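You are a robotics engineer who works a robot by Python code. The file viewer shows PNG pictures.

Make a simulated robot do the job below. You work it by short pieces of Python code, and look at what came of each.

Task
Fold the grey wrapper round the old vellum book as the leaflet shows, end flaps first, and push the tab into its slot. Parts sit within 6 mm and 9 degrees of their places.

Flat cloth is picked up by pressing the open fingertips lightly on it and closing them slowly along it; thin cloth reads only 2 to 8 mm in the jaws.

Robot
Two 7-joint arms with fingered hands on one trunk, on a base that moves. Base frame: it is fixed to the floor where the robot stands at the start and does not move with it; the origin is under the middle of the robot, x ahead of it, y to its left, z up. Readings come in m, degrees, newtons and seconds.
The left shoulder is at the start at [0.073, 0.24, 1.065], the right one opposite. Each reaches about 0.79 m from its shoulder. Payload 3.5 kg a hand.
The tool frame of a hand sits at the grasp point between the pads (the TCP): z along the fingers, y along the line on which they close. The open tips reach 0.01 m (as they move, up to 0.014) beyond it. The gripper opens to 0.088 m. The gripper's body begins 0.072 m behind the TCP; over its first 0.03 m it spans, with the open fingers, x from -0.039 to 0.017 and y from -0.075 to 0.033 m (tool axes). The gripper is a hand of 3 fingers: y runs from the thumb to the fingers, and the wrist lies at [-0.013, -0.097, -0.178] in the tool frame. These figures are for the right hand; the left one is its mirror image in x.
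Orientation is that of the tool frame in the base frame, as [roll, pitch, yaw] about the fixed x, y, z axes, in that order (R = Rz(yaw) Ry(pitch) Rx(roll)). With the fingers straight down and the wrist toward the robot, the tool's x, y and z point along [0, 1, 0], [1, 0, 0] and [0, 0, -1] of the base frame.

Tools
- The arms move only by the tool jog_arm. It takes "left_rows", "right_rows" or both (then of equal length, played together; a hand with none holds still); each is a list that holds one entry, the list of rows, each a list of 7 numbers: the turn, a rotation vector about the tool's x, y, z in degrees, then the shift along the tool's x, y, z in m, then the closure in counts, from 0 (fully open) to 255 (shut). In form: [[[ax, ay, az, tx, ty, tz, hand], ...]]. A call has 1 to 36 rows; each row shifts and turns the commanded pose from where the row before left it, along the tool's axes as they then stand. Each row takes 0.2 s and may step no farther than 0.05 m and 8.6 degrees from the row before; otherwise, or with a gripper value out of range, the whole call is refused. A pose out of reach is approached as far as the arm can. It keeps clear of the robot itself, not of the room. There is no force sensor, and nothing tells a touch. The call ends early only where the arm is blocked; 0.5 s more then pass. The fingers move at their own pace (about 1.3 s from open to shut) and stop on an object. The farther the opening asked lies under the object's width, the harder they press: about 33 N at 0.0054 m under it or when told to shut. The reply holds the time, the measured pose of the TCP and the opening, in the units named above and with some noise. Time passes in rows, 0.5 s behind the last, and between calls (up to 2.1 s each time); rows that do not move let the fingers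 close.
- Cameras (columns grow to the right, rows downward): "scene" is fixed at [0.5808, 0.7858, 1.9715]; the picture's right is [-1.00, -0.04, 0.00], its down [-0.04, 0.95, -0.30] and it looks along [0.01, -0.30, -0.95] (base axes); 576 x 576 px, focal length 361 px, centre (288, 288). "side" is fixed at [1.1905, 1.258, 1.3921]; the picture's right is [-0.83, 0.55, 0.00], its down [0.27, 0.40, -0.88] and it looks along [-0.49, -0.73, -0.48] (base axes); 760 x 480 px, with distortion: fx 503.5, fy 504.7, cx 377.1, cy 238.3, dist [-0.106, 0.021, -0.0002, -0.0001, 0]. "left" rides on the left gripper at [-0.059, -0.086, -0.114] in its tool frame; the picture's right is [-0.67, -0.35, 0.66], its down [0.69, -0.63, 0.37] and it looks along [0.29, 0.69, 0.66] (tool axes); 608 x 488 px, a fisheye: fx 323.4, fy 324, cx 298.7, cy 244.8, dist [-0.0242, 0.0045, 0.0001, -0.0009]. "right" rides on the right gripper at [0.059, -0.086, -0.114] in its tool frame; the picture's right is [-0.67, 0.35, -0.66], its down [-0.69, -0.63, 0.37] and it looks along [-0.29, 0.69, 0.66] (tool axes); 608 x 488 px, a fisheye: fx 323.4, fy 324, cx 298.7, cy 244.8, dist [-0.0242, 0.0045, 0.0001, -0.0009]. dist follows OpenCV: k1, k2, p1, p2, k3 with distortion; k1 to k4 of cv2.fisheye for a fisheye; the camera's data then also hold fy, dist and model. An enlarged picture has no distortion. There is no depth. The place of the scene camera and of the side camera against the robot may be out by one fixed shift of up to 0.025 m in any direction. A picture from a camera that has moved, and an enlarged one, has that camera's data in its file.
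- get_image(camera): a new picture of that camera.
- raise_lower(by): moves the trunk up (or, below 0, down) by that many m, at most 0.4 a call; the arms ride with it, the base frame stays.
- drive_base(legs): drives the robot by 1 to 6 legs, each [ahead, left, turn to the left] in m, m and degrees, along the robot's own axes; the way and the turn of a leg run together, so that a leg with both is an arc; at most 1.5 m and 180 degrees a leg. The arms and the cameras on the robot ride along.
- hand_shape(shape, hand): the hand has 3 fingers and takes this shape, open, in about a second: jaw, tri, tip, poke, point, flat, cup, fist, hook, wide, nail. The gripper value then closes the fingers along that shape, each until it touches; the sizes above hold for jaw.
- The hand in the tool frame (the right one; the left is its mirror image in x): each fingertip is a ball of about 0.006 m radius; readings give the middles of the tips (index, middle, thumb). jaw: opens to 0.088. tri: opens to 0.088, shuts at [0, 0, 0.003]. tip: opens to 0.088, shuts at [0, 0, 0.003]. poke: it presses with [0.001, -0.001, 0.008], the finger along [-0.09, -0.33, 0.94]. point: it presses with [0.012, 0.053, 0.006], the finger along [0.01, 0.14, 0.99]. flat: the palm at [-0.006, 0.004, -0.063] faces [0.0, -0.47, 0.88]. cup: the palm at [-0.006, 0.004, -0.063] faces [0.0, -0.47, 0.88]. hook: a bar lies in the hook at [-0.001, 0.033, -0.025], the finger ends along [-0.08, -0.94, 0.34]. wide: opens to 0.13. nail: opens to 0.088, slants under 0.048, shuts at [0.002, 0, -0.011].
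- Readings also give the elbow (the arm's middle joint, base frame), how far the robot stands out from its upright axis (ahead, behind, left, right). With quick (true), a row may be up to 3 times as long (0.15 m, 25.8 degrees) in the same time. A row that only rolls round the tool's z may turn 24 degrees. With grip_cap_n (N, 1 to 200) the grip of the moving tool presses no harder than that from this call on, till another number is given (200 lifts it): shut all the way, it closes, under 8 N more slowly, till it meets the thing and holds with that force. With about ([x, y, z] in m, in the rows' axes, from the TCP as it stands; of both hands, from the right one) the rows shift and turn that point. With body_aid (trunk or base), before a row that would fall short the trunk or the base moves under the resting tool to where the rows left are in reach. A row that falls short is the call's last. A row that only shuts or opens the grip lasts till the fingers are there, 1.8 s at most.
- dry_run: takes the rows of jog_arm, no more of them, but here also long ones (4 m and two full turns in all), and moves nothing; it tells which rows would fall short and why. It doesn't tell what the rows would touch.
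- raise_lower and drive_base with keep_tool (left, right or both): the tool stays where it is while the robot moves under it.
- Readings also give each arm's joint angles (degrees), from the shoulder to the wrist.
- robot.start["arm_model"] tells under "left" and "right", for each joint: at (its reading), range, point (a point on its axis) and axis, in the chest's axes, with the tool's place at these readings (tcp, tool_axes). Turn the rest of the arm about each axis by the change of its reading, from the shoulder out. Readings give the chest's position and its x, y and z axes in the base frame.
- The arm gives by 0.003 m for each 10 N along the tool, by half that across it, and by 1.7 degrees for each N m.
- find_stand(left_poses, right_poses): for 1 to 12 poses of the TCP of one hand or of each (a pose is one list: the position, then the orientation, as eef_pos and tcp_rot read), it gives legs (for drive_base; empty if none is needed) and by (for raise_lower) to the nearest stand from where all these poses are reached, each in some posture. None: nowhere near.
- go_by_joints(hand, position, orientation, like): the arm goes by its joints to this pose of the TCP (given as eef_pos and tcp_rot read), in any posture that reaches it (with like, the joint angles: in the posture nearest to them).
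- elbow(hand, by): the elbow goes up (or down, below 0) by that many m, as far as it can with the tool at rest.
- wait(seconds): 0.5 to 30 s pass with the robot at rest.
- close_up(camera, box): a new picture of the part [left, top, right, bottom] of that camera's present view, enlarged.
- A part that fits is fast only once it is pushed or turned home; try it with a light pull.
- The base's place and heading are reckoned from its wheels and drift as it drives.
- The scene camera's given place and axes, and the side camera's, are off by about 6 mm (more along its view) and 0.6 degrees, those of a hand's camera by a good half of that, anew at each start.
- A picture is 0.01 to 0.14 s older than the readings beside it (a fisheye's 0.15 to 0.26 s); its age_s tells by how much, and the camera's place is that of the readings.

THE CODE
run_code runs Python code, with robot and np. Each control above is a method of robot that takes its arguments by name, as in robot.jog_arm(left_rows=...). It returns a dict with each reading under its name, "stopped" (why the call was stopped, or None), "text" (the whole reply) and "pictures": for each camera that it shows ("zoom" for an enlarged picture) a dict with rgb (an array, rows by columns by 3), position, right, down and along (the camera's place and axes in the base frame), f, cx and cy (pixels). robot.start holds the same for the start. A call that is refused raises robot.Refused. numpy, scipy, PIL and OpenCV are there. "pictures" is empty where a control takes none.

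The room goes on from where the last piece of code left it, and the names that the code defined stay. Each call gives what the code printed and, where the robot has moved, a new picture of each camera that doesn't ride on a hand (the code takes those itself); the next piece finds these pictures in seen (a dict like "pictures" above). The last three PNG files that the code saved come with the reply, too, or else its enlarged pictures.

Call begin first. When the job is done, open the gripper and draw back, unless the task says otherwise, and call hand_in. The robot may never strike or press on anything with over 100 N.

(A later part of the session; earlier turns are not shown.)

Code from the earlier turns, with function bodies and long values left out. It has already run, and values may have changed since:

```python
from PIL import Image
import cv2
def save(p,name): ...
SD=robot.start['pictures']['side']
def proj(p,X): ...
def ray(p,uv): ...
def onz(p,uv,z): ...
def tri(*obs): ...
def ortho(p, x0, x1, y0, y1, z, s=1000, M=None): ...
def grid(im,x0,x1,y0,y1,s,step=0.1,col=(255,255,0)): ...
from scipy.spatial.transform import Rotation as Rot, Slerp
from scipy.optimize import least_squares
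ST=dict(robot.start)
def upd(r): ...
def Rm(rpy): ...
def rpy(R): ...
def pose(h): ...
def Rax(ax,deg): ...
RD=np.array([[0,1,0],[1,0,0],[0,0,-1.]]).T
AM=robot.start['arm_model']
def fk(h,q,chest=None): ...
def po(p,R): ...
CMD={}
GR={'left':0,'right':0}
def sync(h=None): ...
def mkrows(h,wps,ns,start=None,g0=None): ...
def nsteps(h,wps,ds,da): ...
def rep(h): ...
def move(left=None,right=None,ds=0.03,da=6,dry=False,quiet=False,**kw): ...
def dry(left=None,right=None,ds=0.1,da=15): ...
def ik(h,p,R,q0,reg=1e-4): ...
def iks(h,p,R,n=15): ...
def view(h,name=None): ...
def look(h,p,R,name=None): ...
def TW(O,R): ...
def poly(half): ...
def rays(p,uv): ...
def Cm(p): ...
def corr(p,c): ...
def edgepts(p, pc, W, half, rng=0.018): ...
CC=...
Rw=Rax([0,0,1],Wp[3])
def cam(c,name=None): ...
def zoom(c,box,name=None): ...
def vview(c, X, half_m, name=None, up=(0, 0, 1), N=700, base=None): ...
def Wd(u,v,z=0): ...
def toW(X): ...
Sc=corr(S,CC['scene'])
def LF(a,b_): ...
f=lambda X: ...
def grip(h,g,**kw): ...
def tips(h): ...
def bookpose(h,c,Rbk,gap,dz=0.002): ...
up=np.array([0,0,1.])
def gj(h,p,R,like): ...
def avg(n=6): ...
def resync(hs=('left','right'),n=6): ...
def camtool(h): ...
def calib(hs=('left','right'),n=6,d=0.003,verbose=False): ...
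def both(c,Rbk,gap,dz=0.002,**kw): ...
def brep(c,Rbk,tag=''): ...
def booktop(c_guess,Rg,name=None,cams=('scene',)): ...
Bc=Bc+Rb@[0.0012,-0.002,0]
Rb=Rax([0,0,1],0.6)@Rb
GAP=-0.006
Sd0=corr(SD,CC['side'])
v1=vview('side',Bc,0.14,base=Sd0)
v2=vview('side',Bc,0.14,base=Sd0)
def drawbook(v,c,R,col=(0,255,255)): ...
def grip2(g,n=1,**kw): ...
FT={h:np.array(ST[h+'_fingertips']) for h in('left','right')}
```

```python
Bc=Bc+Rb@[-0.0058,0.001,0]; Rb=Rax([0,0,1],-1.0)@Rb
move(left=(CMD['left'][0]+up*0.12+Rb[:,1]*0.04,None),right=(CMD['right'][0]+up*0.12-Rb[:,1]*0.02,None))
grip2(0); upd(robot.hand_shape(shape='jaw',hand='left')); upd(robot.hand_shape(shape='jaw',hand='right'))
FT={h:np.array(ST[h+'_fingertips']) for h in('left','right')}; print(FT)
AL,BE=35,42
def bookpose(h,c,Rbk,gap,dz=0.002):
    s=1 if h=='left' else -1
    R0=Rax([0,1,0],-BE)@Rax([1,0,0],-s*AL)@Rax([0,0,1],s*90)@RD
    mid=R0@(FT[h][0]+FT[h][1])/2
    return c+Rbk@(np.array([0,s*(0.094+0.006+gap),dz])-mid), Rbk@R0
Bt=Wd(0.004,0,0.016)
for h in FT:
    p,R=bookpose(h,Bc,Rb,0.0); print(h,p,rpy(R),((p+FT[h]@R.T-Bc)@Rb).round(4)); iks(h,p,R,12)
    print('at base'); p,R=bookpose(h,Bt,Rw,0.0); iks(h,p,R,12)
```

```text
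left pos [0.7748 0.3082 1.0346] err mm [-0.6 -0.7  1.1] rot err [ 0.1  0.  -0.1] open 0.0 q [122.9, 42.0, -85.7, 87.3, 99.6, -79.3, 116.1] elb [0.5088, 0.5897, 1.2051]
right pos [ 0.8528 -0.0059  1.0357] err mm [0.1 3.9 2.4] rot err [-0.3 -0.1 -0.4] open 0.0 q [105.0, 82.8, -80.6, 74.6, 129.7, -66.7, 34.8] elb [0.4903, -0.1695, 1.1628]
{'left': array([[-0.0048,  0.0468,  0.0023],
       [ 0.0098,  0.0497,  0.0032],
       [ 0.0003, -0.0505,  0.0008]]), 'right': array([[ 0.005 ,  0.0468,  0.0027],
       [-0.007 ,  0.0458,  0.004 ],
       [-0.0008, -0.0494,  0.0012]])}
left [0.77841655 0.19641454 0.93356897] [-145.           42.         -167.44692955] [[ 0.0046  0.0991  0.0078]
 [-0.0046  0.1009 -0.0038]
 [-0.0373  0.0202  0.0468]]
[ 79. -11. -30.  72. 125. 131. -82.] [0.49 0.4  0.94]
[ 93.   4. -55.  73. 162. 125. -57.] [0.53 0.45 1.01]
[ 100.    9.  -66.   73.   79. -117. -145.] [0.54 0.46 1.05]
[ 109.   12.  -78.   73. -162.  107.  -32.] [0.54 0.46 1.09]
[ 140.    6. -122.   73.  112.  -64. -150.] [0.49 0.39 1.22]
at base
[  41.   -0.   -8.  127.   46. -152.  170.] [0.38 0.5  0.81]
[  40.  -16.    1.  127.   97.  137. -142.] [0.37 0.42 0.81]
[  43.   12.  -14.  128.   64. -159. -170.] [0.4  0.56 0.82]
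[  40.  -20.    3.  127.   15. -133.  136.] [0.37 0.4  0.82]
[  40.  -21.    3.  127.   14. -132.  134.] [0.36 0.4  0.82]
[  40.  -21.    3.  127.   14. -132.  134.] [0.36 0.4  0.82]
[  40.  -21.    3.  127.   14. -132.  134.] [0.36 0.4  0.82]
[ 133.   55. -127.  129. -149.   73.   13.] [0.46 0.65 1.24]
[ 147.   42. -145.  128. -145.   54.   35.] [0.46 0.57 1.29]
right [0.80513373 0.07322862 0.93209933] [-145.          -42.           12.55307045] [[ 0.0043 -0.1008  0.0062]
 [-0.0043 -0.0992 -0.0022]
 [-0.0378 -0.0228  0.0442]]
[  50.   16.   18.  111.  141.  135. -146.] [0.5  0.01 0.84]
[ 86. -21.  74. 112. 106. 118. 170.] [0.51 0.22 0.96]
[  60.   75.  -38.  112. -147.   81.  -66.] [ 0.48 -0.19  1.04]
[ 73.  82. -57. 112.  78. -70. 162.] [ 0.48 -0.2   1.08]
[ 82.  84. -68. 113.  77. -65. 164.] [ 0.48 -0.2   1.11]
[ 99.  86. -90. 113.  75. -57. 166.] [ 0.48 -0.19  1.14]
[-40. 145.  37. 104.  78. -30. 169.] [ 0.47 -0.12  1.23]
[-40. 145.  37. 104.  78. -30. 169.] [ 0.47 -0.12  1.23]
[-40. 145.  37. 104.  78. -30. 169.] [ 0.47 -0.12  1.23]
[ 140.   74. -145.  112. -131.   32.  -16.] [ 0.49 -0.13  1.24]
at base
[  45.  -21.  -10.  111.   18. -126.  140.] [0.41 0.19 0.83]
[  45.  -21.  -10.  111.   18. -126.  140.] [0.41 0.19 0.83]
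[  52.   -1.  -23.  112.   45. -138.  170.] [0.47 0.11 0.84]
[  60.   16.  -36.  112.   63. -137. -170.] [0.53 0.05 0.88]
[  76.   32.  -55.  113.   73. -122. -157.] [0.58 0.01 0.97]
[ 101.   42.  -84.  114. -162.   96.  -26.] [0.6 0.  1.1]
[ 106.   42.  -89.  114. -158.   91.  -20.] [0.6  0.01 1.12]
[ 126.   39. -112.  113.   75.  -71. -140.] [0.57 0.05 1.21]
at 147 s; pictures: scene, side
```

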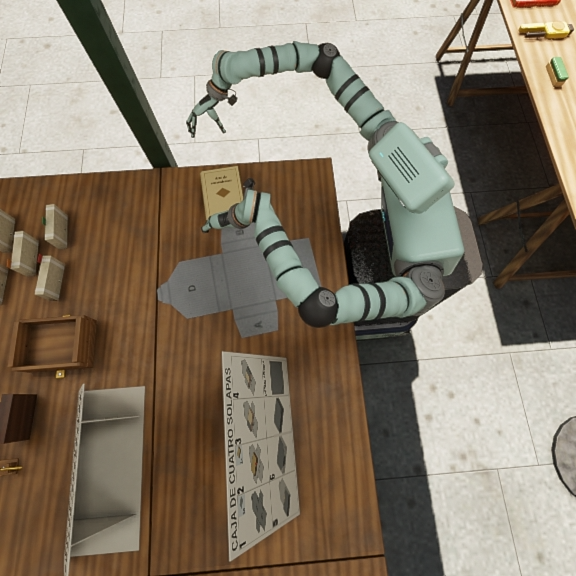

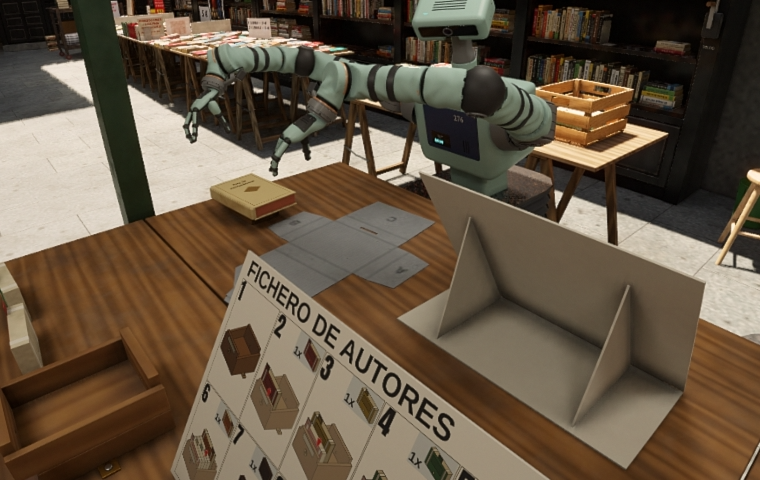

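```python
def ike(h,p,R,q0,ez):
    lo=np.array(AM[h]['range'])[:,0]-60; hi=np.array(AM[h]['range'])[:,1]+60
    def f(q):
        P,Q,pts=fk(h,q); return np.r_[(P-p)*10,Rot.from_matrix(Q@R.T).as_rotvec(),0.3*(pts[3][2]-ez)]
    s=least_squares(f,np.array(q0,float),x_scale=30); P,Q,pts=fk(h,s.x); q=(s.x+180)%360-180
    rg=np.array(AM[h]['range']); mg=np.minimum(q-rg[:,0],rg[:,1]-q).min()
    return q,np.linalg.norm(P-p),mg,pts[3]
def branches(h,p,R,ezs=(1.12,1.2)):
    for ez in ezs:
        out=[]
        for w in([100,-80],[-130,80]):
            best=None
            for q7 in(-120,0,120):
                q,e,mg,el=ike(h,np.array(p),R,[115,55,-90,100]+w+[q7],ez)
                if np.sign(q[5])==np.sign(w[1]) and q[3]>0 and (best is None or e<best[1]-1e-4): best=(q,e,mg,el)
            if best: out.append('%s e%.0f m%.0f el%s'%(best[0].round().astype(int).tolist(),best[1]*1000,best[2],best[3].round(2).tolist()))
        print('  ',' | '.join(out))
for h in FT:
    for c,Rk in((Bc+up*0.08,Rb),(Bc,Rb),(Bt,Rw)):
        print(h,c.round(2)); branches(h,*bookpose(h,c,Rk,0.0))
```

```text
left [0.81 0.14 0.99]
   [112, 13, -68, 72, 92, -118, -145] e0 m27 el[0.54, 0.46, 1.12] | [112, 13, -68, 72, -168, 118, -45] e0 m-4 el[0.54, 0.46, 1.12]
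   [129, 16, -93, 72, 105, -94, -149] e0 m23 el[0.52, 0.45, 1.2] | [129, 16, -93, 72, -131, 94, -25] e0 m33 el[0.52, 0.45, 1.2]
left [0.81 0.14 0.91]
   [114, 13, -86, 73, 90, -100, -143] e0 m29 el[0.54, 0.45, 1.12] | [114, 13, -85, 73, -152, 100, -25] e0 m12 el[0.54, 0.45, 1.12]
   [134, 9, -113, 73, 105, -74, -147] e0 m25 el[0.51, 0.41, 1.2] | [134, 9, -113, 73, -116, 74, -8] e0 m32 el[0.51, 0.41, 1.2]
left [0.71 0.41 0.88]
   [99, 64, -87, 130, 78, -101, -135] e0 m14 el[0.46, 0.71, 1.12] | [99, 64, -87, 130, -164, 101, -18] e0 m-0 el[0.46, 0.71, 1.12]
   [122, 61, -114, 129, 74, -83, -130] e0 m15 el[0.46, 0.68, 1.2] | [122, 61, -114, 129, -154, 83, 2] e0 m10 el[0.46, 0.68, 1.2]
right [0.81 0.14 0.99]
   [84, 85, -56, 111, 92, -78, 160] e0 m12 el[0.48, -0.19, 1.12] | [84, 85, -56, 111, -133, 78, -65] e0 m31 el[0.48, -0.19, 1.12]
   [124, 87, -107, 111, 91, -58, 159] e0 m13 el[0.47, -0.18, 1.2] | [124, 87, -107, 111, -120, 58, -52] e0 m33 el[0.47, -0.18, 1.2]
right [0.81 0.14 0.91]
   [88, 85, -76, 113, 77, -62, 165] e0 m7 el[0.48, -0.19, 1.12] | [88, 85, -76, 113, -137, 62, -49] e0 m27 el[0.48, -0.19, 1.12]
   [125, 82, -124, 112, 71, -44, 172] e0 m0 el[0.49, -0.16, 1.2] | [125, 82, -124, 112, -132, 44, -31] e0 m23 el[0.49, -0.16, 1.2]
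right [0.71 0.41 0.88]
   [106, 42, -89, 114, 76, -91, -146] e0 m26 el[0.6, 0.01, 1.12] | [106, 42, -89, 114, -158, 91, -20] e0 m6 el[0.6, 0.01, 1.12]
   [125, 39, -110, 113, 75, -72, -141] e0 m31 el[0.58, 0.04, 1.2] | [125, 39, -110, 113, -145, 72, -1] e0 m19 el[0.58, 0.04, 1.2]
at 147 s; pictures: none, as the robot has not moved
```

```python
pl,Rl=bookpose('left',Bc,Rb,0.03); pr,Rr=bookpose('right',Bc,Rb,0.03)
move(left=([0.66,0.46,1.15],None),right=([0.74,-0.02,1.16],None))
p=np.array([0.76,-0.02,1.14]); q=ike('right',p,Rr,[124,87,-100,111,-120,58,-52],1.22); print(q); gj('right',p,Rr,q[0])
p=np.array([0.70,0.42,1.13]); q=ike('left',p,Rl,[129,40,-93,100,105,-94,-149],1.24); print(q); gj('left',p,Rl,q[0])
```

```text
left pos [0.6568 0.4576 1.1479] err mm [-3.2 -2.4 -2.1] rot err [ 0.1  0.  -0.1] open 0.087 q [132.6, 76.8, -79.7, 111.5, 121.0, -91.3, 109.8] elb [0.3783, 0.7226, 1.245]
right pos [ 0.7417 -0.0173  1.1634] err mm [1.7 2.7 3.4] rot err [-0.3 -0.1 -0.4] open 0.082 q [119.5, 96.9, -74.6, 89.3, 138.4, -90.0, 53.2] elb [0.4192, -0.2059, 1.1965]
(array([ 165.82378347,  100.32266919, -132.93388455,  104.69990594, -102.85467115,   72.95907555,  -83.70478501]), np.float64(8.129426409488644e-13), np.float64(4.176216534980199), array([ 0.38074919, -0.2131387 ,  1.22      ]))
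right pos [ 0.7598 -0.0196  1.14  ] err mm [-0.2  0.4  0. ] rot err [0.2 0.1 0.1] open 0.082 q [161.8, 102.1, -126.7, 105.0, -104.3, 75.8, -85.2] elb [0.3774, -0.2156, 1.21]
(array([ 128.95077146,   62.80866918,  -78.72636759,  111.63111824,  116.07493291, -109.33927743, -151.75366768]), np.float64(3.006093111557386e-10), np.float64(20.24633232172576), array([0.43823441, 0.67187096, 1.24      ]))
left pos [0.6981 0.4199 1.1305] err mm [-1.9 -0.1  0.5] rot err [0.3 0.3 0.1] open 0.087 q [128.3, 62.5, -76.7, 111.9, 117.6, -112.1, -150.3] elb [0.4402, 0.676, 1.2395]
at 158 s; pictures: scene, side
```

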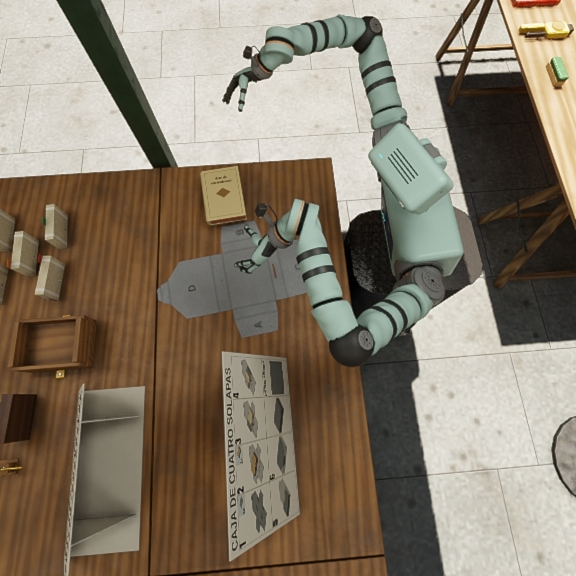

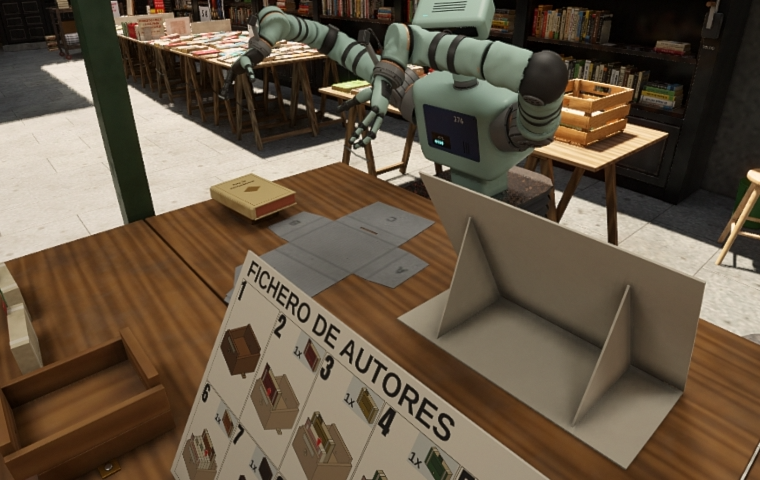

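```python
print(ST['left_fingertips'],ST['right_fingertips'])
FT={h:np.array(ST[h+'_fingertips']) for h in('left','right')}
both(Bc+up*0.07,Rb,0.0); brep(Bc,Rb); rep('left');rep('right')
for f in (0.33,0.66,1.0):
    c=Bc+(Bt-Bc)*f; c[2]=Bc[2]+(0.07 if f<0.9 else 0.02)
    both(c,Rw,0.0,ds=0.02); rep('left');rep('right')
vview('side',Bt+up*0.1,0.25,'a.png',base=Sd0);
```

```text
[[-0.0048, 0.0468, 0.0023], [0.0098, 0.0497, 0.0032], [0.0003, -0.0505, 0.0008]] [[0.0048, 0.048, 0.003], [-0.0093, 0.05, 0.003], [-0.0008, -0.0494, 0.0012]]
 l arm err [-2.4  3.3  0.6] rot [0.3 0.4 0.2] fing [[0.0, 0.0, 0.0], [0.0, 0.0, 0.0], [0.0, 0.0, 0.0]]
 r arm err [-0.   0.7 -0.7] rot [0.2 0.2 0.2] fing [[0.0, 0.0, 0.0], [0.0, 0.0, 0.0], [0.0, 0.0, 0.0]]
left pos [0.7754 0.1991 1.0042] err mm [-3.   2.7  0.6] rot err [0.2 0.5 0.2] open 0.087 q [123.0, 15.9, -83.5, 73.6, 100.6, -104.6, -145.1] elb [0.5258, 0.4565, 1.1658]
right pos [0.8045 0.0763 1.0032] err mm [-0.2  0.7 -0.7] rot err [0.2 0.2 0.2] open 0.082 q [132.5, 86.4, -117.3, 112.1, -118.8, 53.8, -48.1] elb [0.4607, -0.1685, 1.211]
left pos [0.7422 0.2828 1.0061] err mm [-2.3 -0.7  2.5] rot err [ 0.1 -0.2 -0.2] open 0.087 q [122.3, 32.8, -85.8, 97.5, 102.3, -106.9, -135.0] elb [0.52, 0.5481, 1.1911]
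right pos [0.7768 0.1627 1.0033] err mm [ 1.1 -1.1 -0.6] rot err [ 0.3  0.4 -0.1] open 0.082 q [133.0, 76.1, -113.9, 117.0, -125.1, 59.2, -34.4] elb [0.4931, -0.1301, 1.2294]
left pos [0.7134 0.3708 1.0032] err mm [ 0.5 -1.1 -0.4] rot err [ 0.1 -0.1 -0.1] open 0.087 q [119.6, 49.8, -86.1, 115.5, 100.3, -106.1, -134.2] elb [0.4921, 0.6313, 1.1946]
right pos [0.7456 0.2519 1.0038] err mm [ 1.6 -0.3 -0.1] rot err [ 0.3  0.4 -0.1] open 0.082 q [134.7, 62.2, -110.1, 118.1, -128.6, 66.6, -21.6] elb [0.5259, -0.0641, 1.2491]
left pos [0.6797 0.4632 0.9534] err mm [-0.6  0.2 -0.2] rot err [-0.2 -0.2 -0.1] open 0.087 q [109.1, 66.8, -87.6, 130.8, 87.6, -100.9, -137.0] elb [0.4461, 0.7125, 1.1628]
right pos [0.7115 0.3437 0.9542] err mm [0.1 0.4 0.3] rot err [ 0.   0.2 -0.2] open 0.082 q [131.3, 43.0, -108.0, 114.4, -135.9, 72.3, -6.4] elb [0.5545, 0.03, 1.2355]
at 166 s; pictures: scene, side, a.png
```

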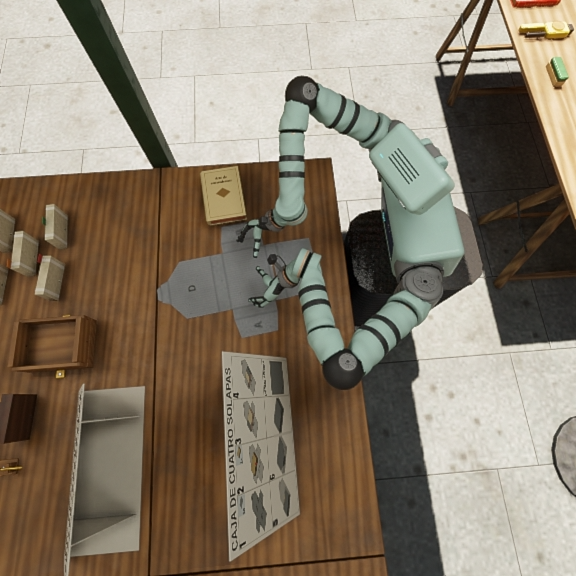

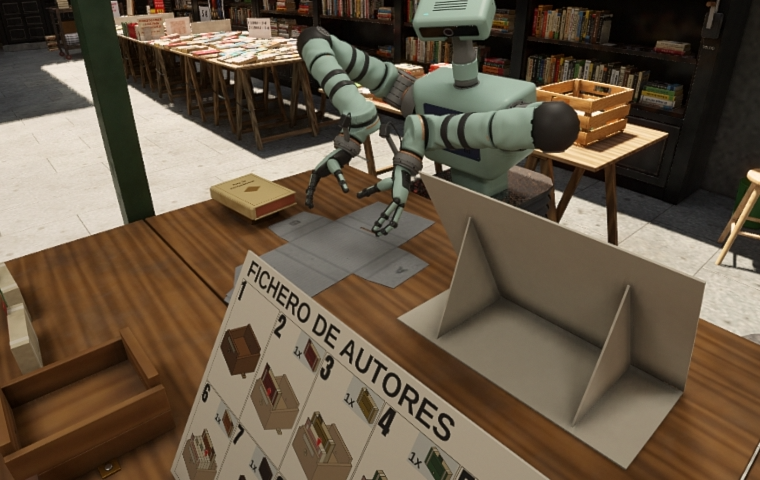

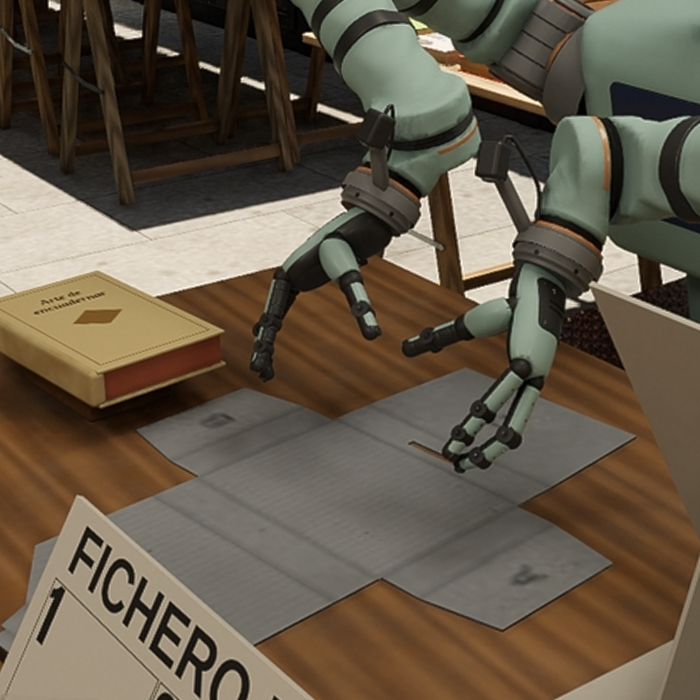

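```python
AL=40
c=Bt.copy(); c[2]=Bc[2]+0.06; both(c,Rw,0.012)
both(Bc+up*0.06,Rb,0.015,ds=0.025)
both(Bc,Rb,0.015,dz=0.002,ds=0.012)
calib(n=4)
booktop(Bc,Rb,'b.png',('scene','left','right'))
for gap in (0.005,0.001,-0.001,-0.003,-0.005):
    both(Bc,Rb,gap,dz=0.002,ds=0.003); brep(Bc,Rb,gap)
for i in range(3):
    upd(robot.wait(seconds=0.7)); brep(Bc,Rb,i); print(ST['left_opening'],ST['right_opening'])
vview('side',Bc,0.16,'a.png',base=Sd0);
```

```text
left mean [-1.25 -0.28 -0.57  0.12  0.13  0.18 -0.01 -0.85  0.38  0.21  0.09  0.14] sd [0.43 0.6  0.39 0.   0.   0.   0.63 0.91 0.47 0.03 0.09 0.01]
right mean [ 0.67  0.63 -0.18  0.08  0.33 -0.02  1.43 -1.03  0.79 -0.06  0.2  -0.07] sd [0.8  0.58 0.28 0.   0.   0.   0.72 0.17 0.29 0.02 0.07 0.07]
0.005 l arm err [1.  1.2 1. ] rot [-0.1 -0.1 -0.1] fing [[0.0, 0.0, 0.0], [0.0, 0.0, 0.0], [0.0, 0.0, 0.0]]
0.005 r arm err [ 0.7 -2.2 -0.8] rot [-0.  -0.3 -0.2] fing [[0.0, 0.0, 0.0], [0.0, 0.0, 0.0], [0.0, 0.0, 0.0]]
0.001 l arm err [2.  1.7 0.1] rot [-0.   0.  -0.2] fing [[0.0, 0.0, 0.0], [0.0, 0.0, 0.0], [0.0, 0.0, 0.0]]
0.001 r arm err [-0.8 -1.7  0.6] rot [-0.  -0.3 -0.2] fing [[0.0, 0.0, 0.0], [0.0, 0.0, 0.0], [0.0, 0.0, 0.0]]
-0.001 l arm err [1.  0.9 1.4] rot [-0.1 -0.  -0.1] fing [[-0.4, 2.8, -0.3], [0.0, 0.0, 0.0], [0.0, 0.0, 0.0]]
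-0.001 r arm err [ 0.8 -1.1  0.8] rot [-0.  -0.3 -0.2] fing [[0.4, 0.9, -1.4], [0.0, 0.0, 0.0], [0.0, 0.0, 0.0]]
-0.003 l arm err [0.4 0.7 1.1] rot [-0.1 -0.1 -0.2] fing [[-0.4, 2.8, -0.3], [-1.3, 1.6, -0.6], [0.0, 0.0, 0.0]]
-0.003 r arm err [ 1.3 -1.3  0.6] rot [-0.  -0.2 -0.2] fing [[0.5, 2.5, -1.7], [-1.0, 2.1, -0.7], [0.0, 0.0, 0.0]]
-0.005 l arm err [0.4 1.  1. ] rot [ 0.1 -0.2  0. ] fing [[-0.4, 4.6, -0.7], [-1.2, 1.9, 0.1], [0.0, 0.0, 0.0]]
-0.005 r arm err [-0.3 -2.3 -0.2] rot [-0.1 -0.1 -0.3] fing [[0.2, 3.2, -1.1], [0.2, 1.2, -0.4], [0.0, 0.0, 0.0]]
0 l arm err [-0.1  1.4  0.3] rot [ 0.2 -0.1  0. ] fing [[0.0, 3.6, -0.8], [-1.4, 2.0, -0.5], [0.0, 0.0, 0.0]]
0 r arm err [-0.4 -2.3 -0.5] rot [-0.1 -0.1 -0.4] fing [[-0.1, 2.1, -1.4], [0.2, -0.5, -0.3], [0.0, 0.0, 0.0]]
0.0867 0.0846
1 l arm err [1.5 0.8 0.1] rot [ 0.4 -0.1  0.2] fing [[0.0, 3.6, -0.8], [-1.4, 2.0, -0.5], [0.0, 0.0, 0.0]]
1 r arm err [-0.3 -4.3  0.7] rot [-0.2 -0.1 -0.5] fing [[0.2, -1.8, 0.0], [-0.1, -0.3, 0.4], [0.0, 0.0, 0.0]]
0.0853 0.0857
2 l arm err [0.6 3.4 1.4] rot [ 0.5 -0.2  0.3] fing [[0.0, 3.6, -0.8], [-1.4, 2.0, -0.5], [0.0, 0.0, 0.0]]
2 r arm err [-0.4 -4.4  0.6] rot [-0.2 -0.1 -0.8] fing [[0.2, -2.9, 0.2], [-0.6, -1.9, 0.9], [0.0, 0.0, 0.0]]
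0.0852 0.085
at 182 s; pictures: scene, side, b.png, a.png
```

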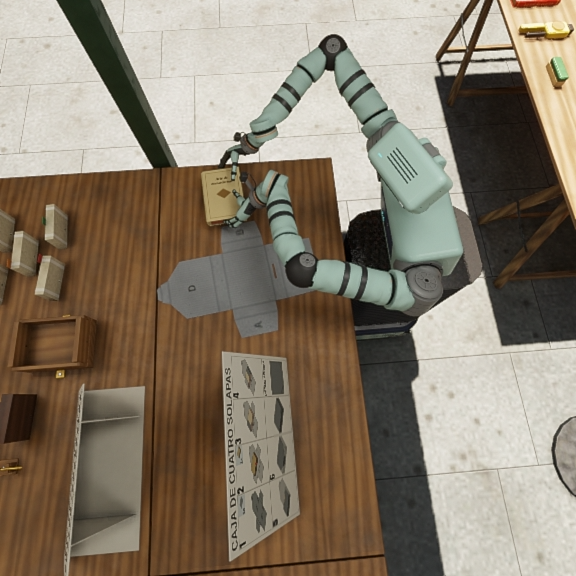

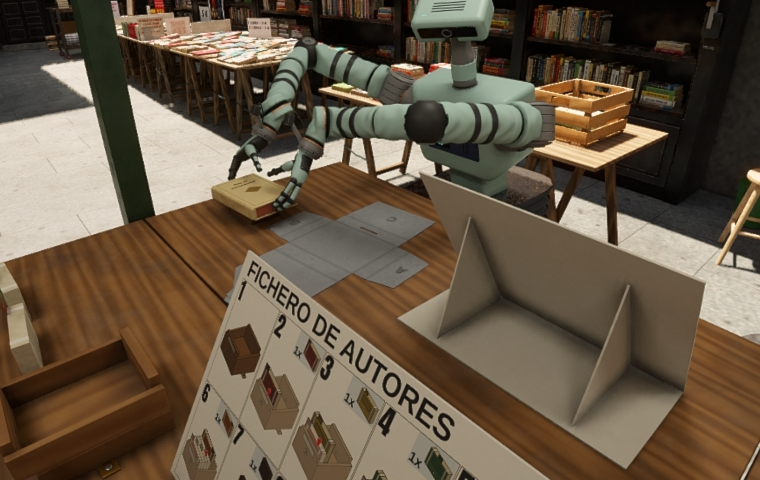

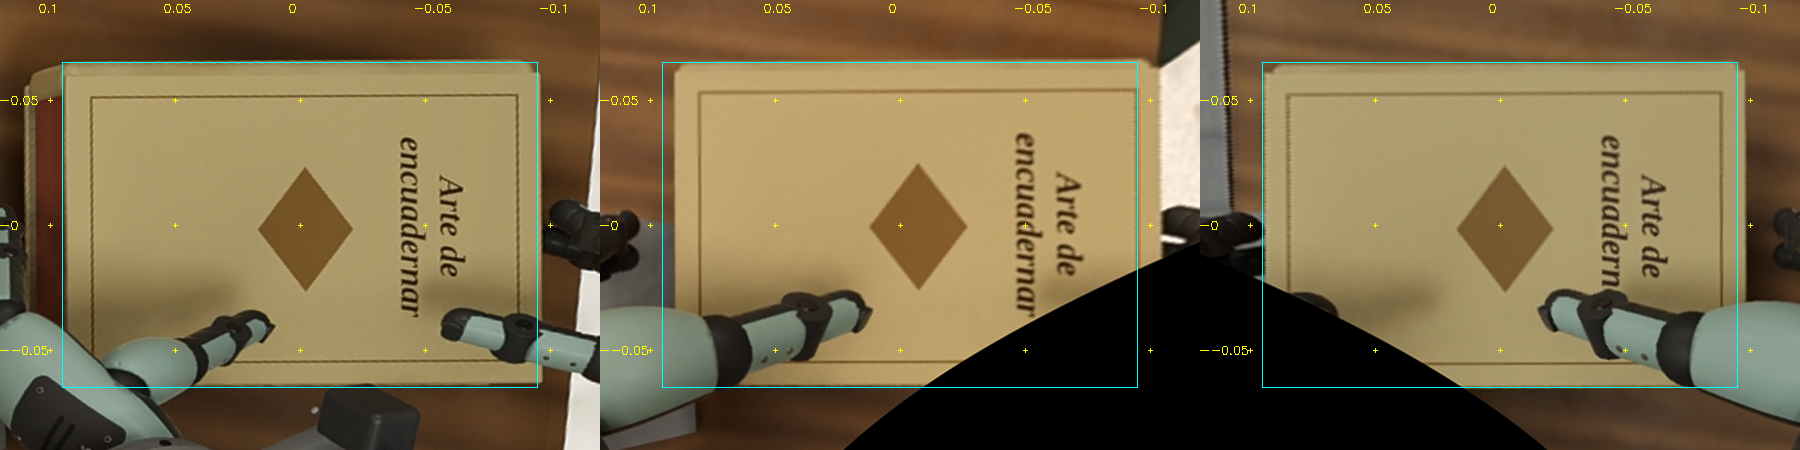

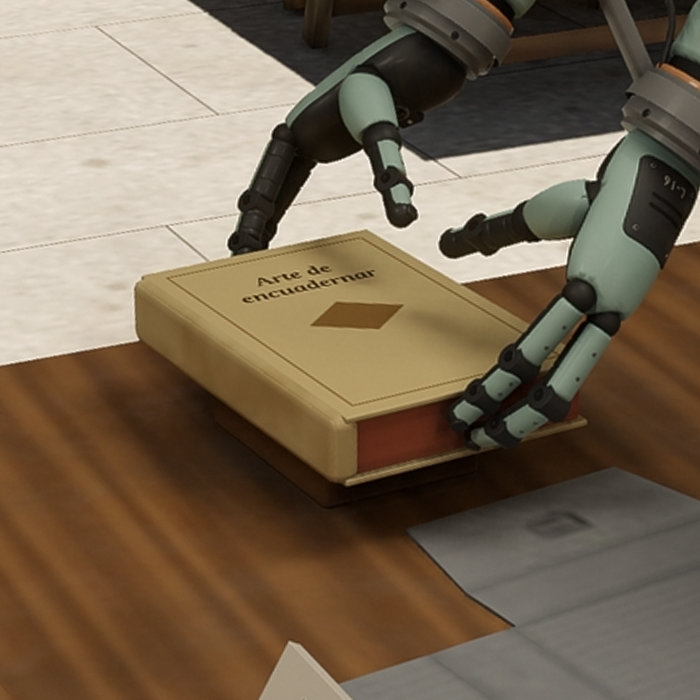

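```python
GAP=-0.005
both(Bc+up*0.008,Rb,GAP,ds=0.003); brep(Bc,Rb,'lift')
v1=vview('side',Bc,0.14,base=Sd0)
upd(robot.wait(seconds=3)); brep(Bc,Rb,'wait')
v2=vview('side',Bc,0.14,base=Sd0)
Image.fromarray(np.hstack([drawbook(v,Bc+up*0.008,Rb) for v in(v1,v2)])).save('a.png')
```

```text
lift l arm err [ 1.1  3.5 -0.6] rot [ 0.4 -0.1  0.2] fing [[0.2, -0.9, 0.7], [-1.0, -1.7, -0.3], [0.0, 0.0, 0.0]]
lift r arm err [-0.7 -4.7 -1.6] rot [-0.4  0.1 -0.6] fing [[0.1, 1.2, -0.8], [0.8, 1.0, 0.1], [0.0, 0.0, 0.0]]
wait l arm err [ 1.1  3.4 -0.7] rot [ 0.4 -0.1  0.5] fing [[0.1, 0.8, 0.8], [-1.1, -0.2, -0.2], [0.0, 0.0, 0.0]]
wait r arm err [-0.7 -4.3 -1.7] rot [-0.4  0.1 -0.6] fing [[0.3, -0.5, -1.2], [0.7, 0.4, 0.0], [0.0, 0.0, 0.0]]
at 186 s; pictures: scene, side, a.png
```

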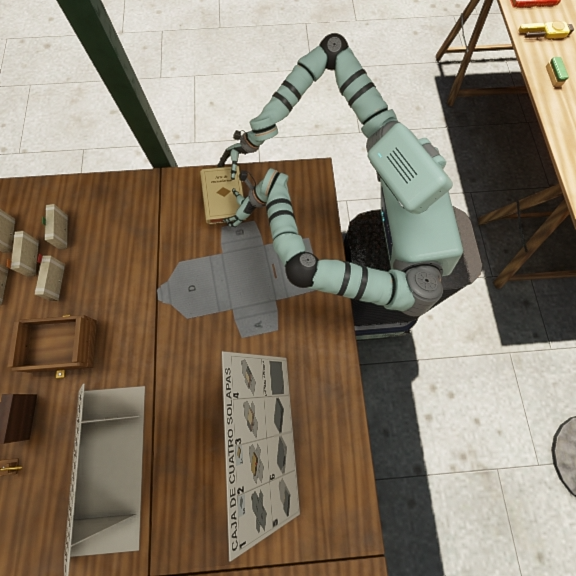

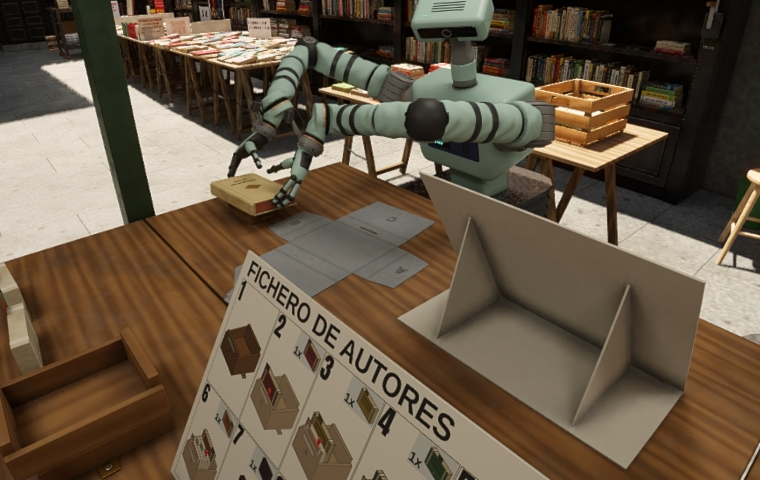

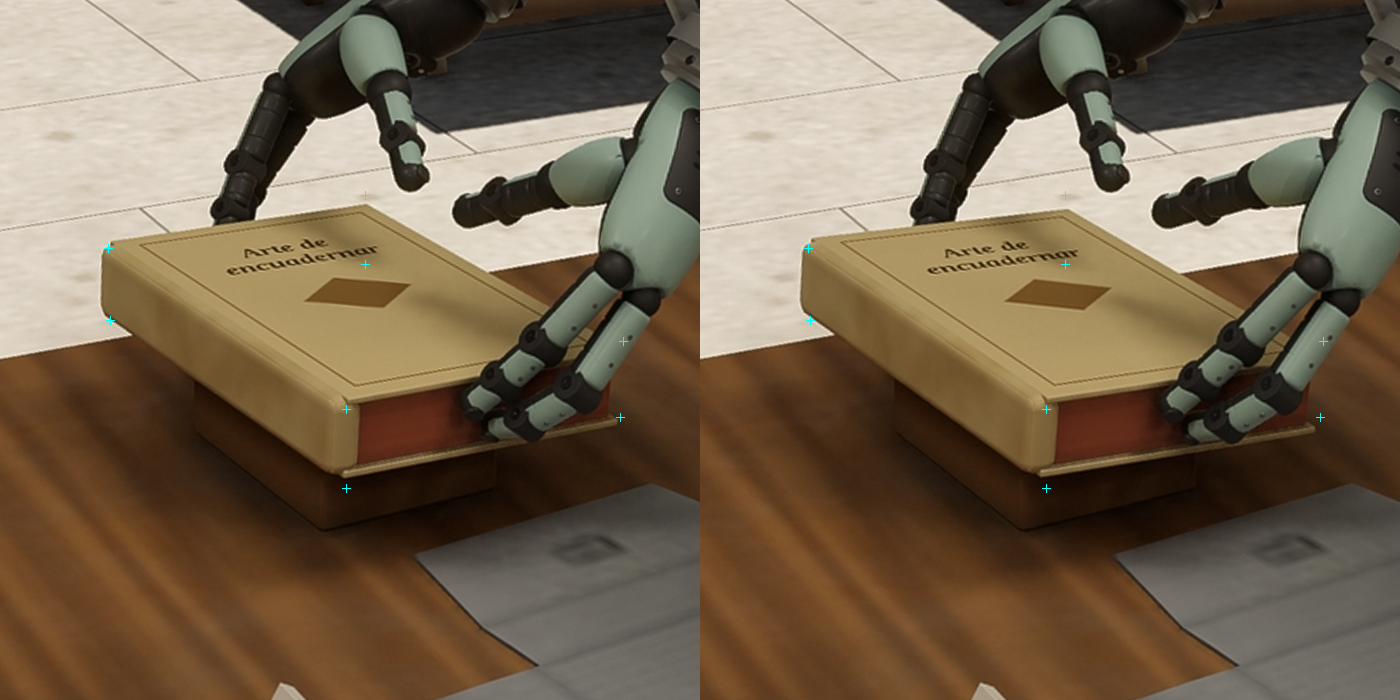

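```python
Rb2=Rb@Rax([0,1,0],3)
both(Bc+up*0.017,Rb2,GAP,ds=0.003,da=1); brep(Bc,Rb,'lift')
v1=vview('side',Bc,0.14,base=Sd0)
upd(robot.wait(seconds=1.5)); brep(Bc,Rb,'wait')
v2=vview('side',Bc,0.14,base=Sd0)
Image.fromarray(np.hstack([drawbook(v,Bc+up*0.017,Rb) for v in(v1,v2)])).save('a.png')
```

```text
lift l arm err [ 0.3  2.  -1.4] rot [0.2 0.  0.2] fing [[0.1, 0.8, 0.8], [-1.0, 0.5, 1.0], [0.0, 0.0, 0.0]]
lift r arm err [ 0.2 -4.1 -1.8] rot [-0.5  0.2 -0.7] fing [[0.3, -0.5, -1.2], [0.7, 0.4, 0.0], [0.0, 0.0, 0.0]]
wait l arm err [ 0.1  2.3 -1.1] rot [0.2 0.  0.4] fing [[0.1, 0.8, 0.8], [0.1, 0.4, -1.1], [0.0, 0.0, 0.0]]
wait r arm err [ 0.4 -3.1 -1.1] rot [-0.3 -0.2 -0.5] fing [[0.3, -0.5, -1.2], [0.7, 0.4, 0.0], [0.0, 0.0, 0.0]]
at 189 s; pictures: scene, side, a.png
```

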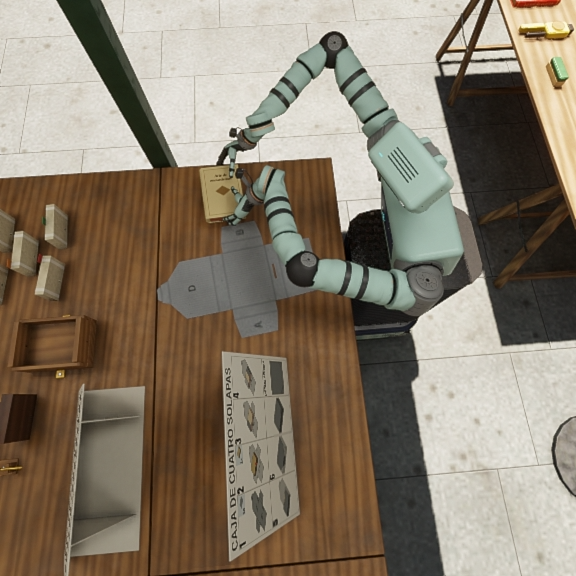

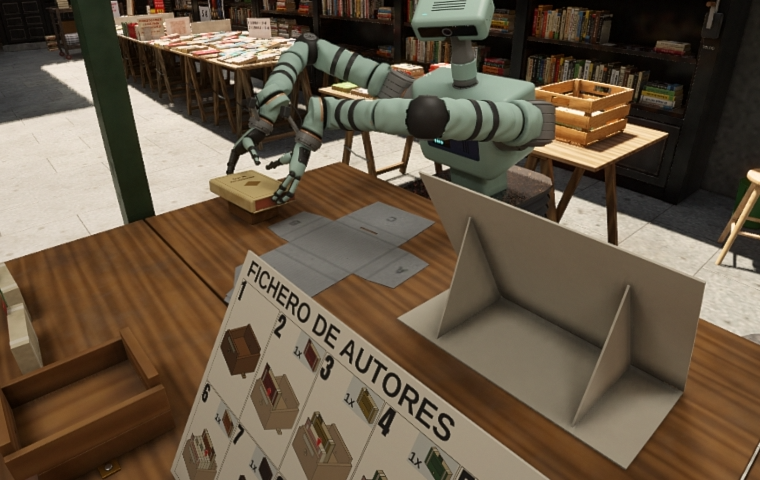

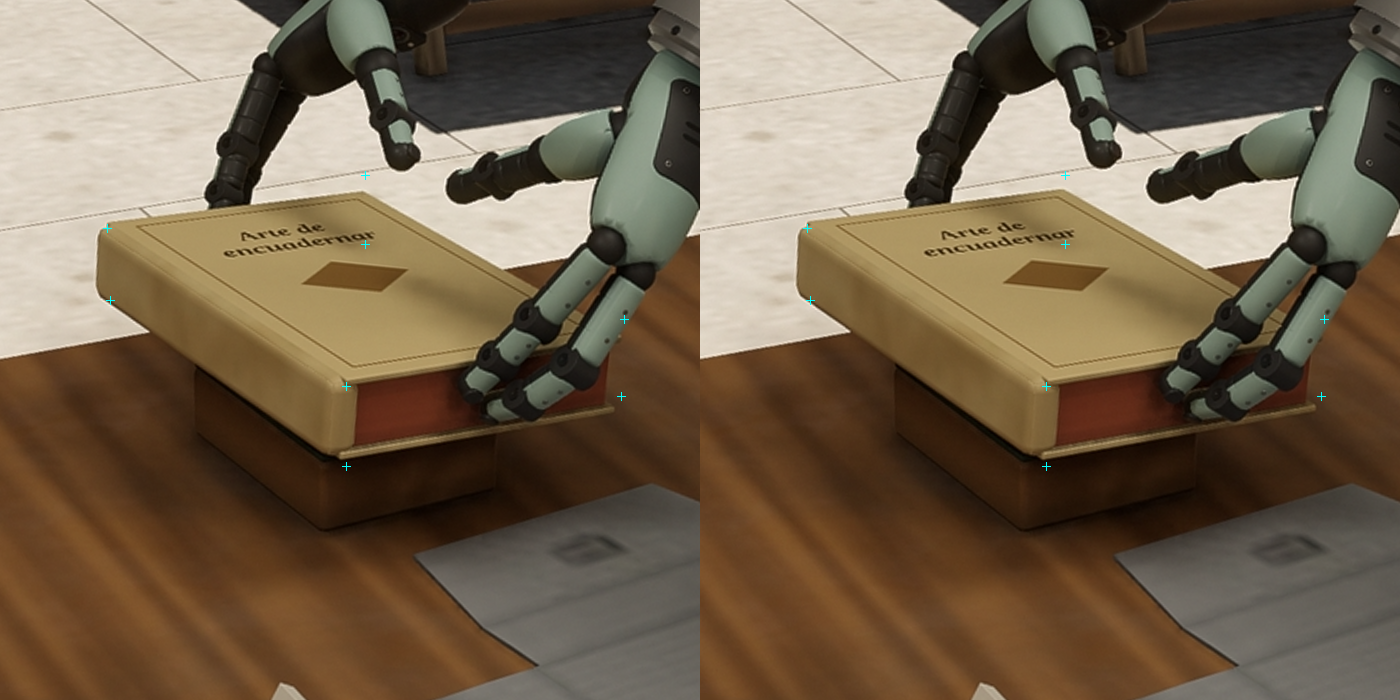

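```python
c0=Bc+up*0.017; c1=Bt.copy(); c1[2]=c0[2]; Rt=Rw@Rax([0,1,0],4)
def path(cs,Rs,gap): 
    return move(left=[bookpose('left',c,R,gap) for c,R in zip(cs,Rs)],right=[bookpose('right',c,R,gap) for c,R in zip(cs,Rs)],ds=0.05,quiet=True)
N=24; fs=(1-np.cos(np.linspace(0,np.pi,N+1)[1:]))/2
sl=Slerp([0,1],Rot.from_matrix(np.array([Rb2,Rt])))
cs=[c0+(c1-c0)*f for f in fs]+[c1+(Bt+up*0.016-c1)*f for f in np.linspace(0,1,7)[1:]]; Rs=[sl(f).as_matrix() for f in fs]+[Rt]*6
path(cs,Rs,GAP); brep(Bt,Rw)
v1=vview('side',Bt,0.16,base=Sd0); Image.fromarray(drawbook(v1,Bt+up*0.016,Rw)).save('a.png')
booktop(Bt+up*0.016,Rw,'b.png',('scene','left','right'))
```

```text
l arm err [ 0.3  5.9 -0.3] rot [ 0.4 -0.1  0. ] fing [[0.1, 0.8, 0.8], [0.6, 0.3, 1.6], [0.0, 0.0, 0.0]]
 r arm err [-1.  -2.8 -1.8] rot [-0.3 -0.1 -0.7] fing [[-0.6, -0.2, -0.2], [0.7, 0.4, 0.0], [0.0, 0.0, 0.0]]
at 196 s; pictures: scene, side, a.png, b.png
```

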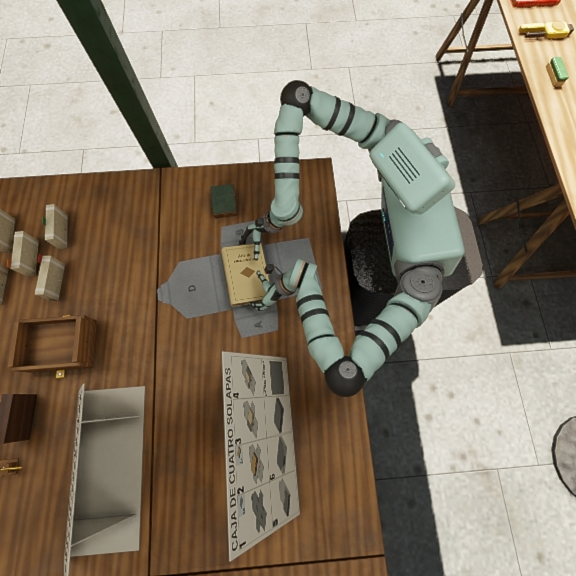

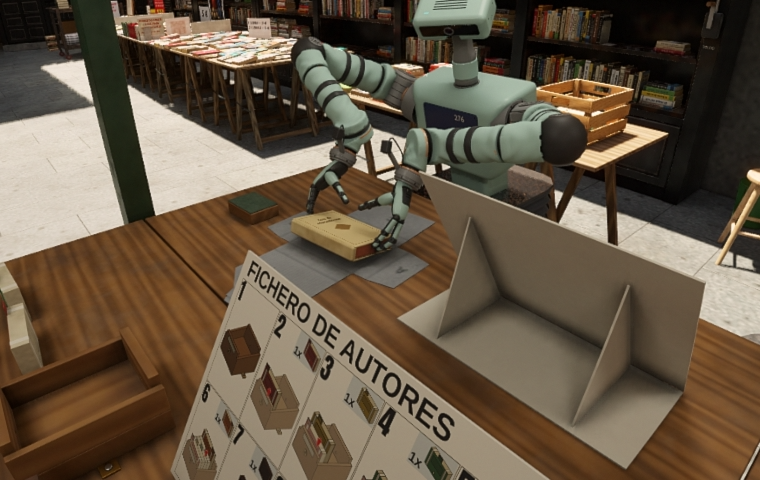

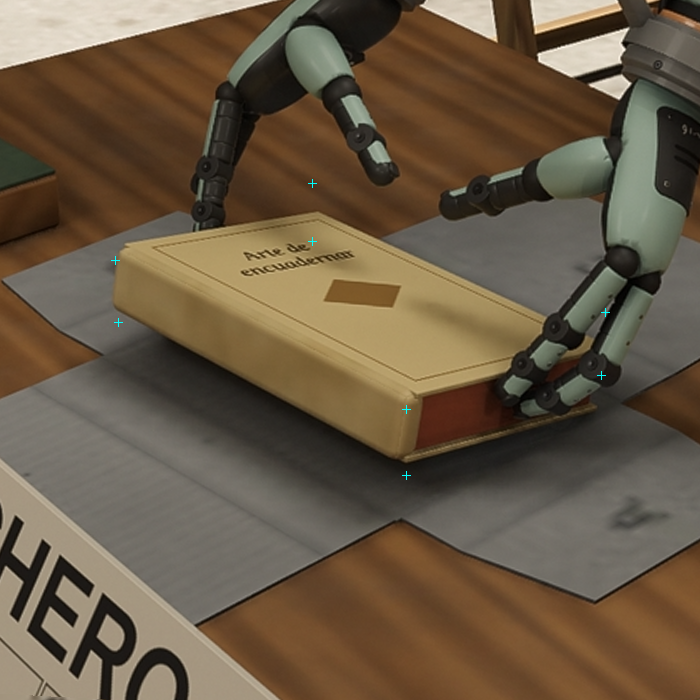

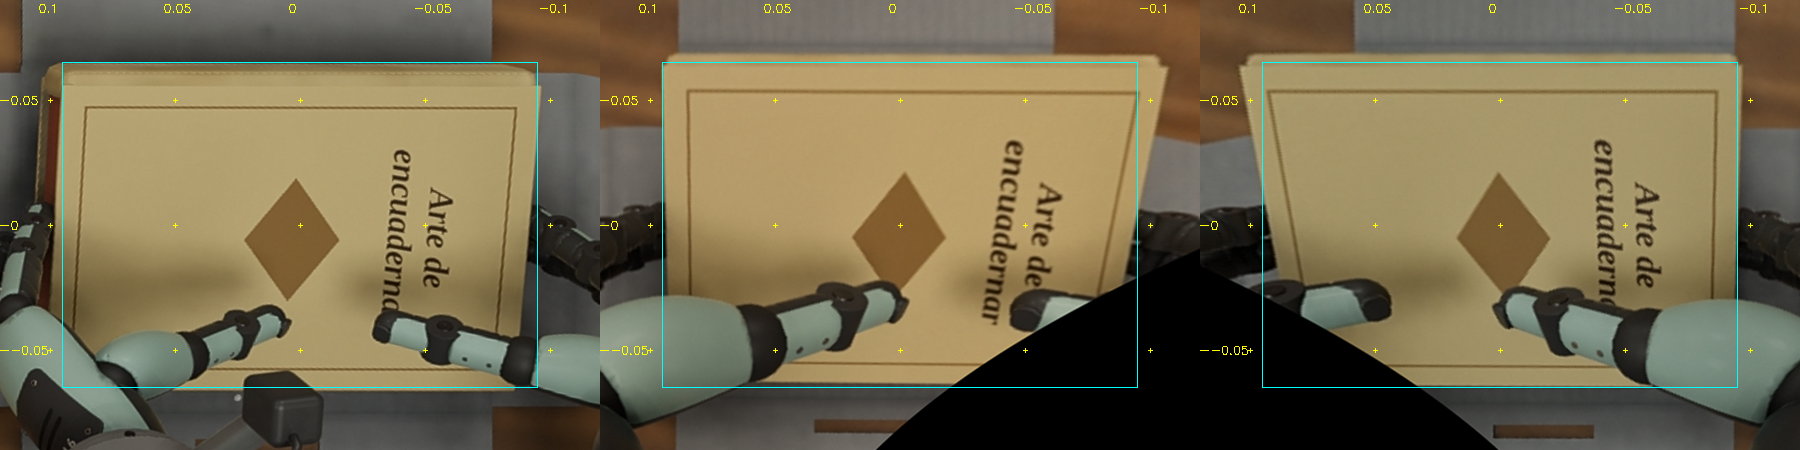

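```python
def unortho(px,py,c,Rg,z,x1=0.09,y1=0.12,s=2500): return np.array([c[0],c[1],0])+Rg@np.array([x1-py/s,y1-px/s,z])
def fitbook(obs,c0,R0):
    def f(x):
        R=Rot.from_rotvec(x[3:]).as_matrix()@R0; out=[]
        for p,uv,B in obs:
            o,d=ray(p,uv); X=c0+x[:3]+R@np.array(B); e=X-o; out.append(np.cross(e,d))
        return np.concatenate(out)*1000
    s=least_squares(f,np.zeros(6)); R=Rot.from_rotvec(s.x[3:]).as_matrix()@R0
    return c0+s.x[:3],R,np.abs(s.fun).max()
cz=Bt+up*0.016; zt=cz[2]+0.0162
def sc(px,py): return proj(Sc,unortho(px,py,cz,Rw,zt))
obs=[(v1,(596,406),(-.065,.095,-.015)),(v1,(405,461),(.059,.095,-.015)),(v1,(416,396),(.059,.095,.016)),(v1,(321,212),(-.065,-.095,.016)),(v1,(125,244),(.059,-.095,.016)),
(Sc,sc(541,86),(.059,-.095,.016)),(Sc,sc(63,85),(.059,.095,.016)),(Sc,sc(515,390),(-.065,-.095,.016))]
c,R,e=fitbook(obs,cz,Rw); print(toW(c).round(4),rpy(Rw.T@R).round(1),e)
print('fore bottom',toW(c+R@[-.065,.095,-.016]).round(4),toW(c+R@[-.065,-.095,-.016]).round(4))
```

```text
[0.0041 0.0022 0.0286] [ -0.2 -10.4  -0.3] 1.0660556914001695
fore bottom [-0.0565  0.0974  0.0009] [-0.0575 -0.0926  0.0014]
at 196 s; pictures: none, as the robot has not moved
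```

```python
Rt=Rw@Rax([0,1,0],12); cz=Bt+up*0.015+Rw@[-0.0015,-0.002,0]
both(cz,Rt,GAP,ds=0.002,da=2); brep(Bt,Rw)
v1=vview('side',Bt,0.16,base=Sd0); Image.fromarray(drawbook(v1,cz,Rw)).save('a.png')
booktop(cz,Rw,'b.png',('scene','left','right'))
```

```text
l arm err [ 1.4  6.8 -0.8] rot [-0.   0.1  0.1] fing [[0.1, 1.7, 0.9], [-0.8, 0.7, 0.4], [0.0, 0.0, 0.0]]
 r arm err [ 0.6 -0.3 -1.7] rot [-0.4  0.  -0.7] fing [[-0.6, -0.2, -0.2], [0.2, 0.6, 1.3], [0.0, 0.0, 0.0]]
at 197 s; pictures: scene, side, a.png, b.png
```

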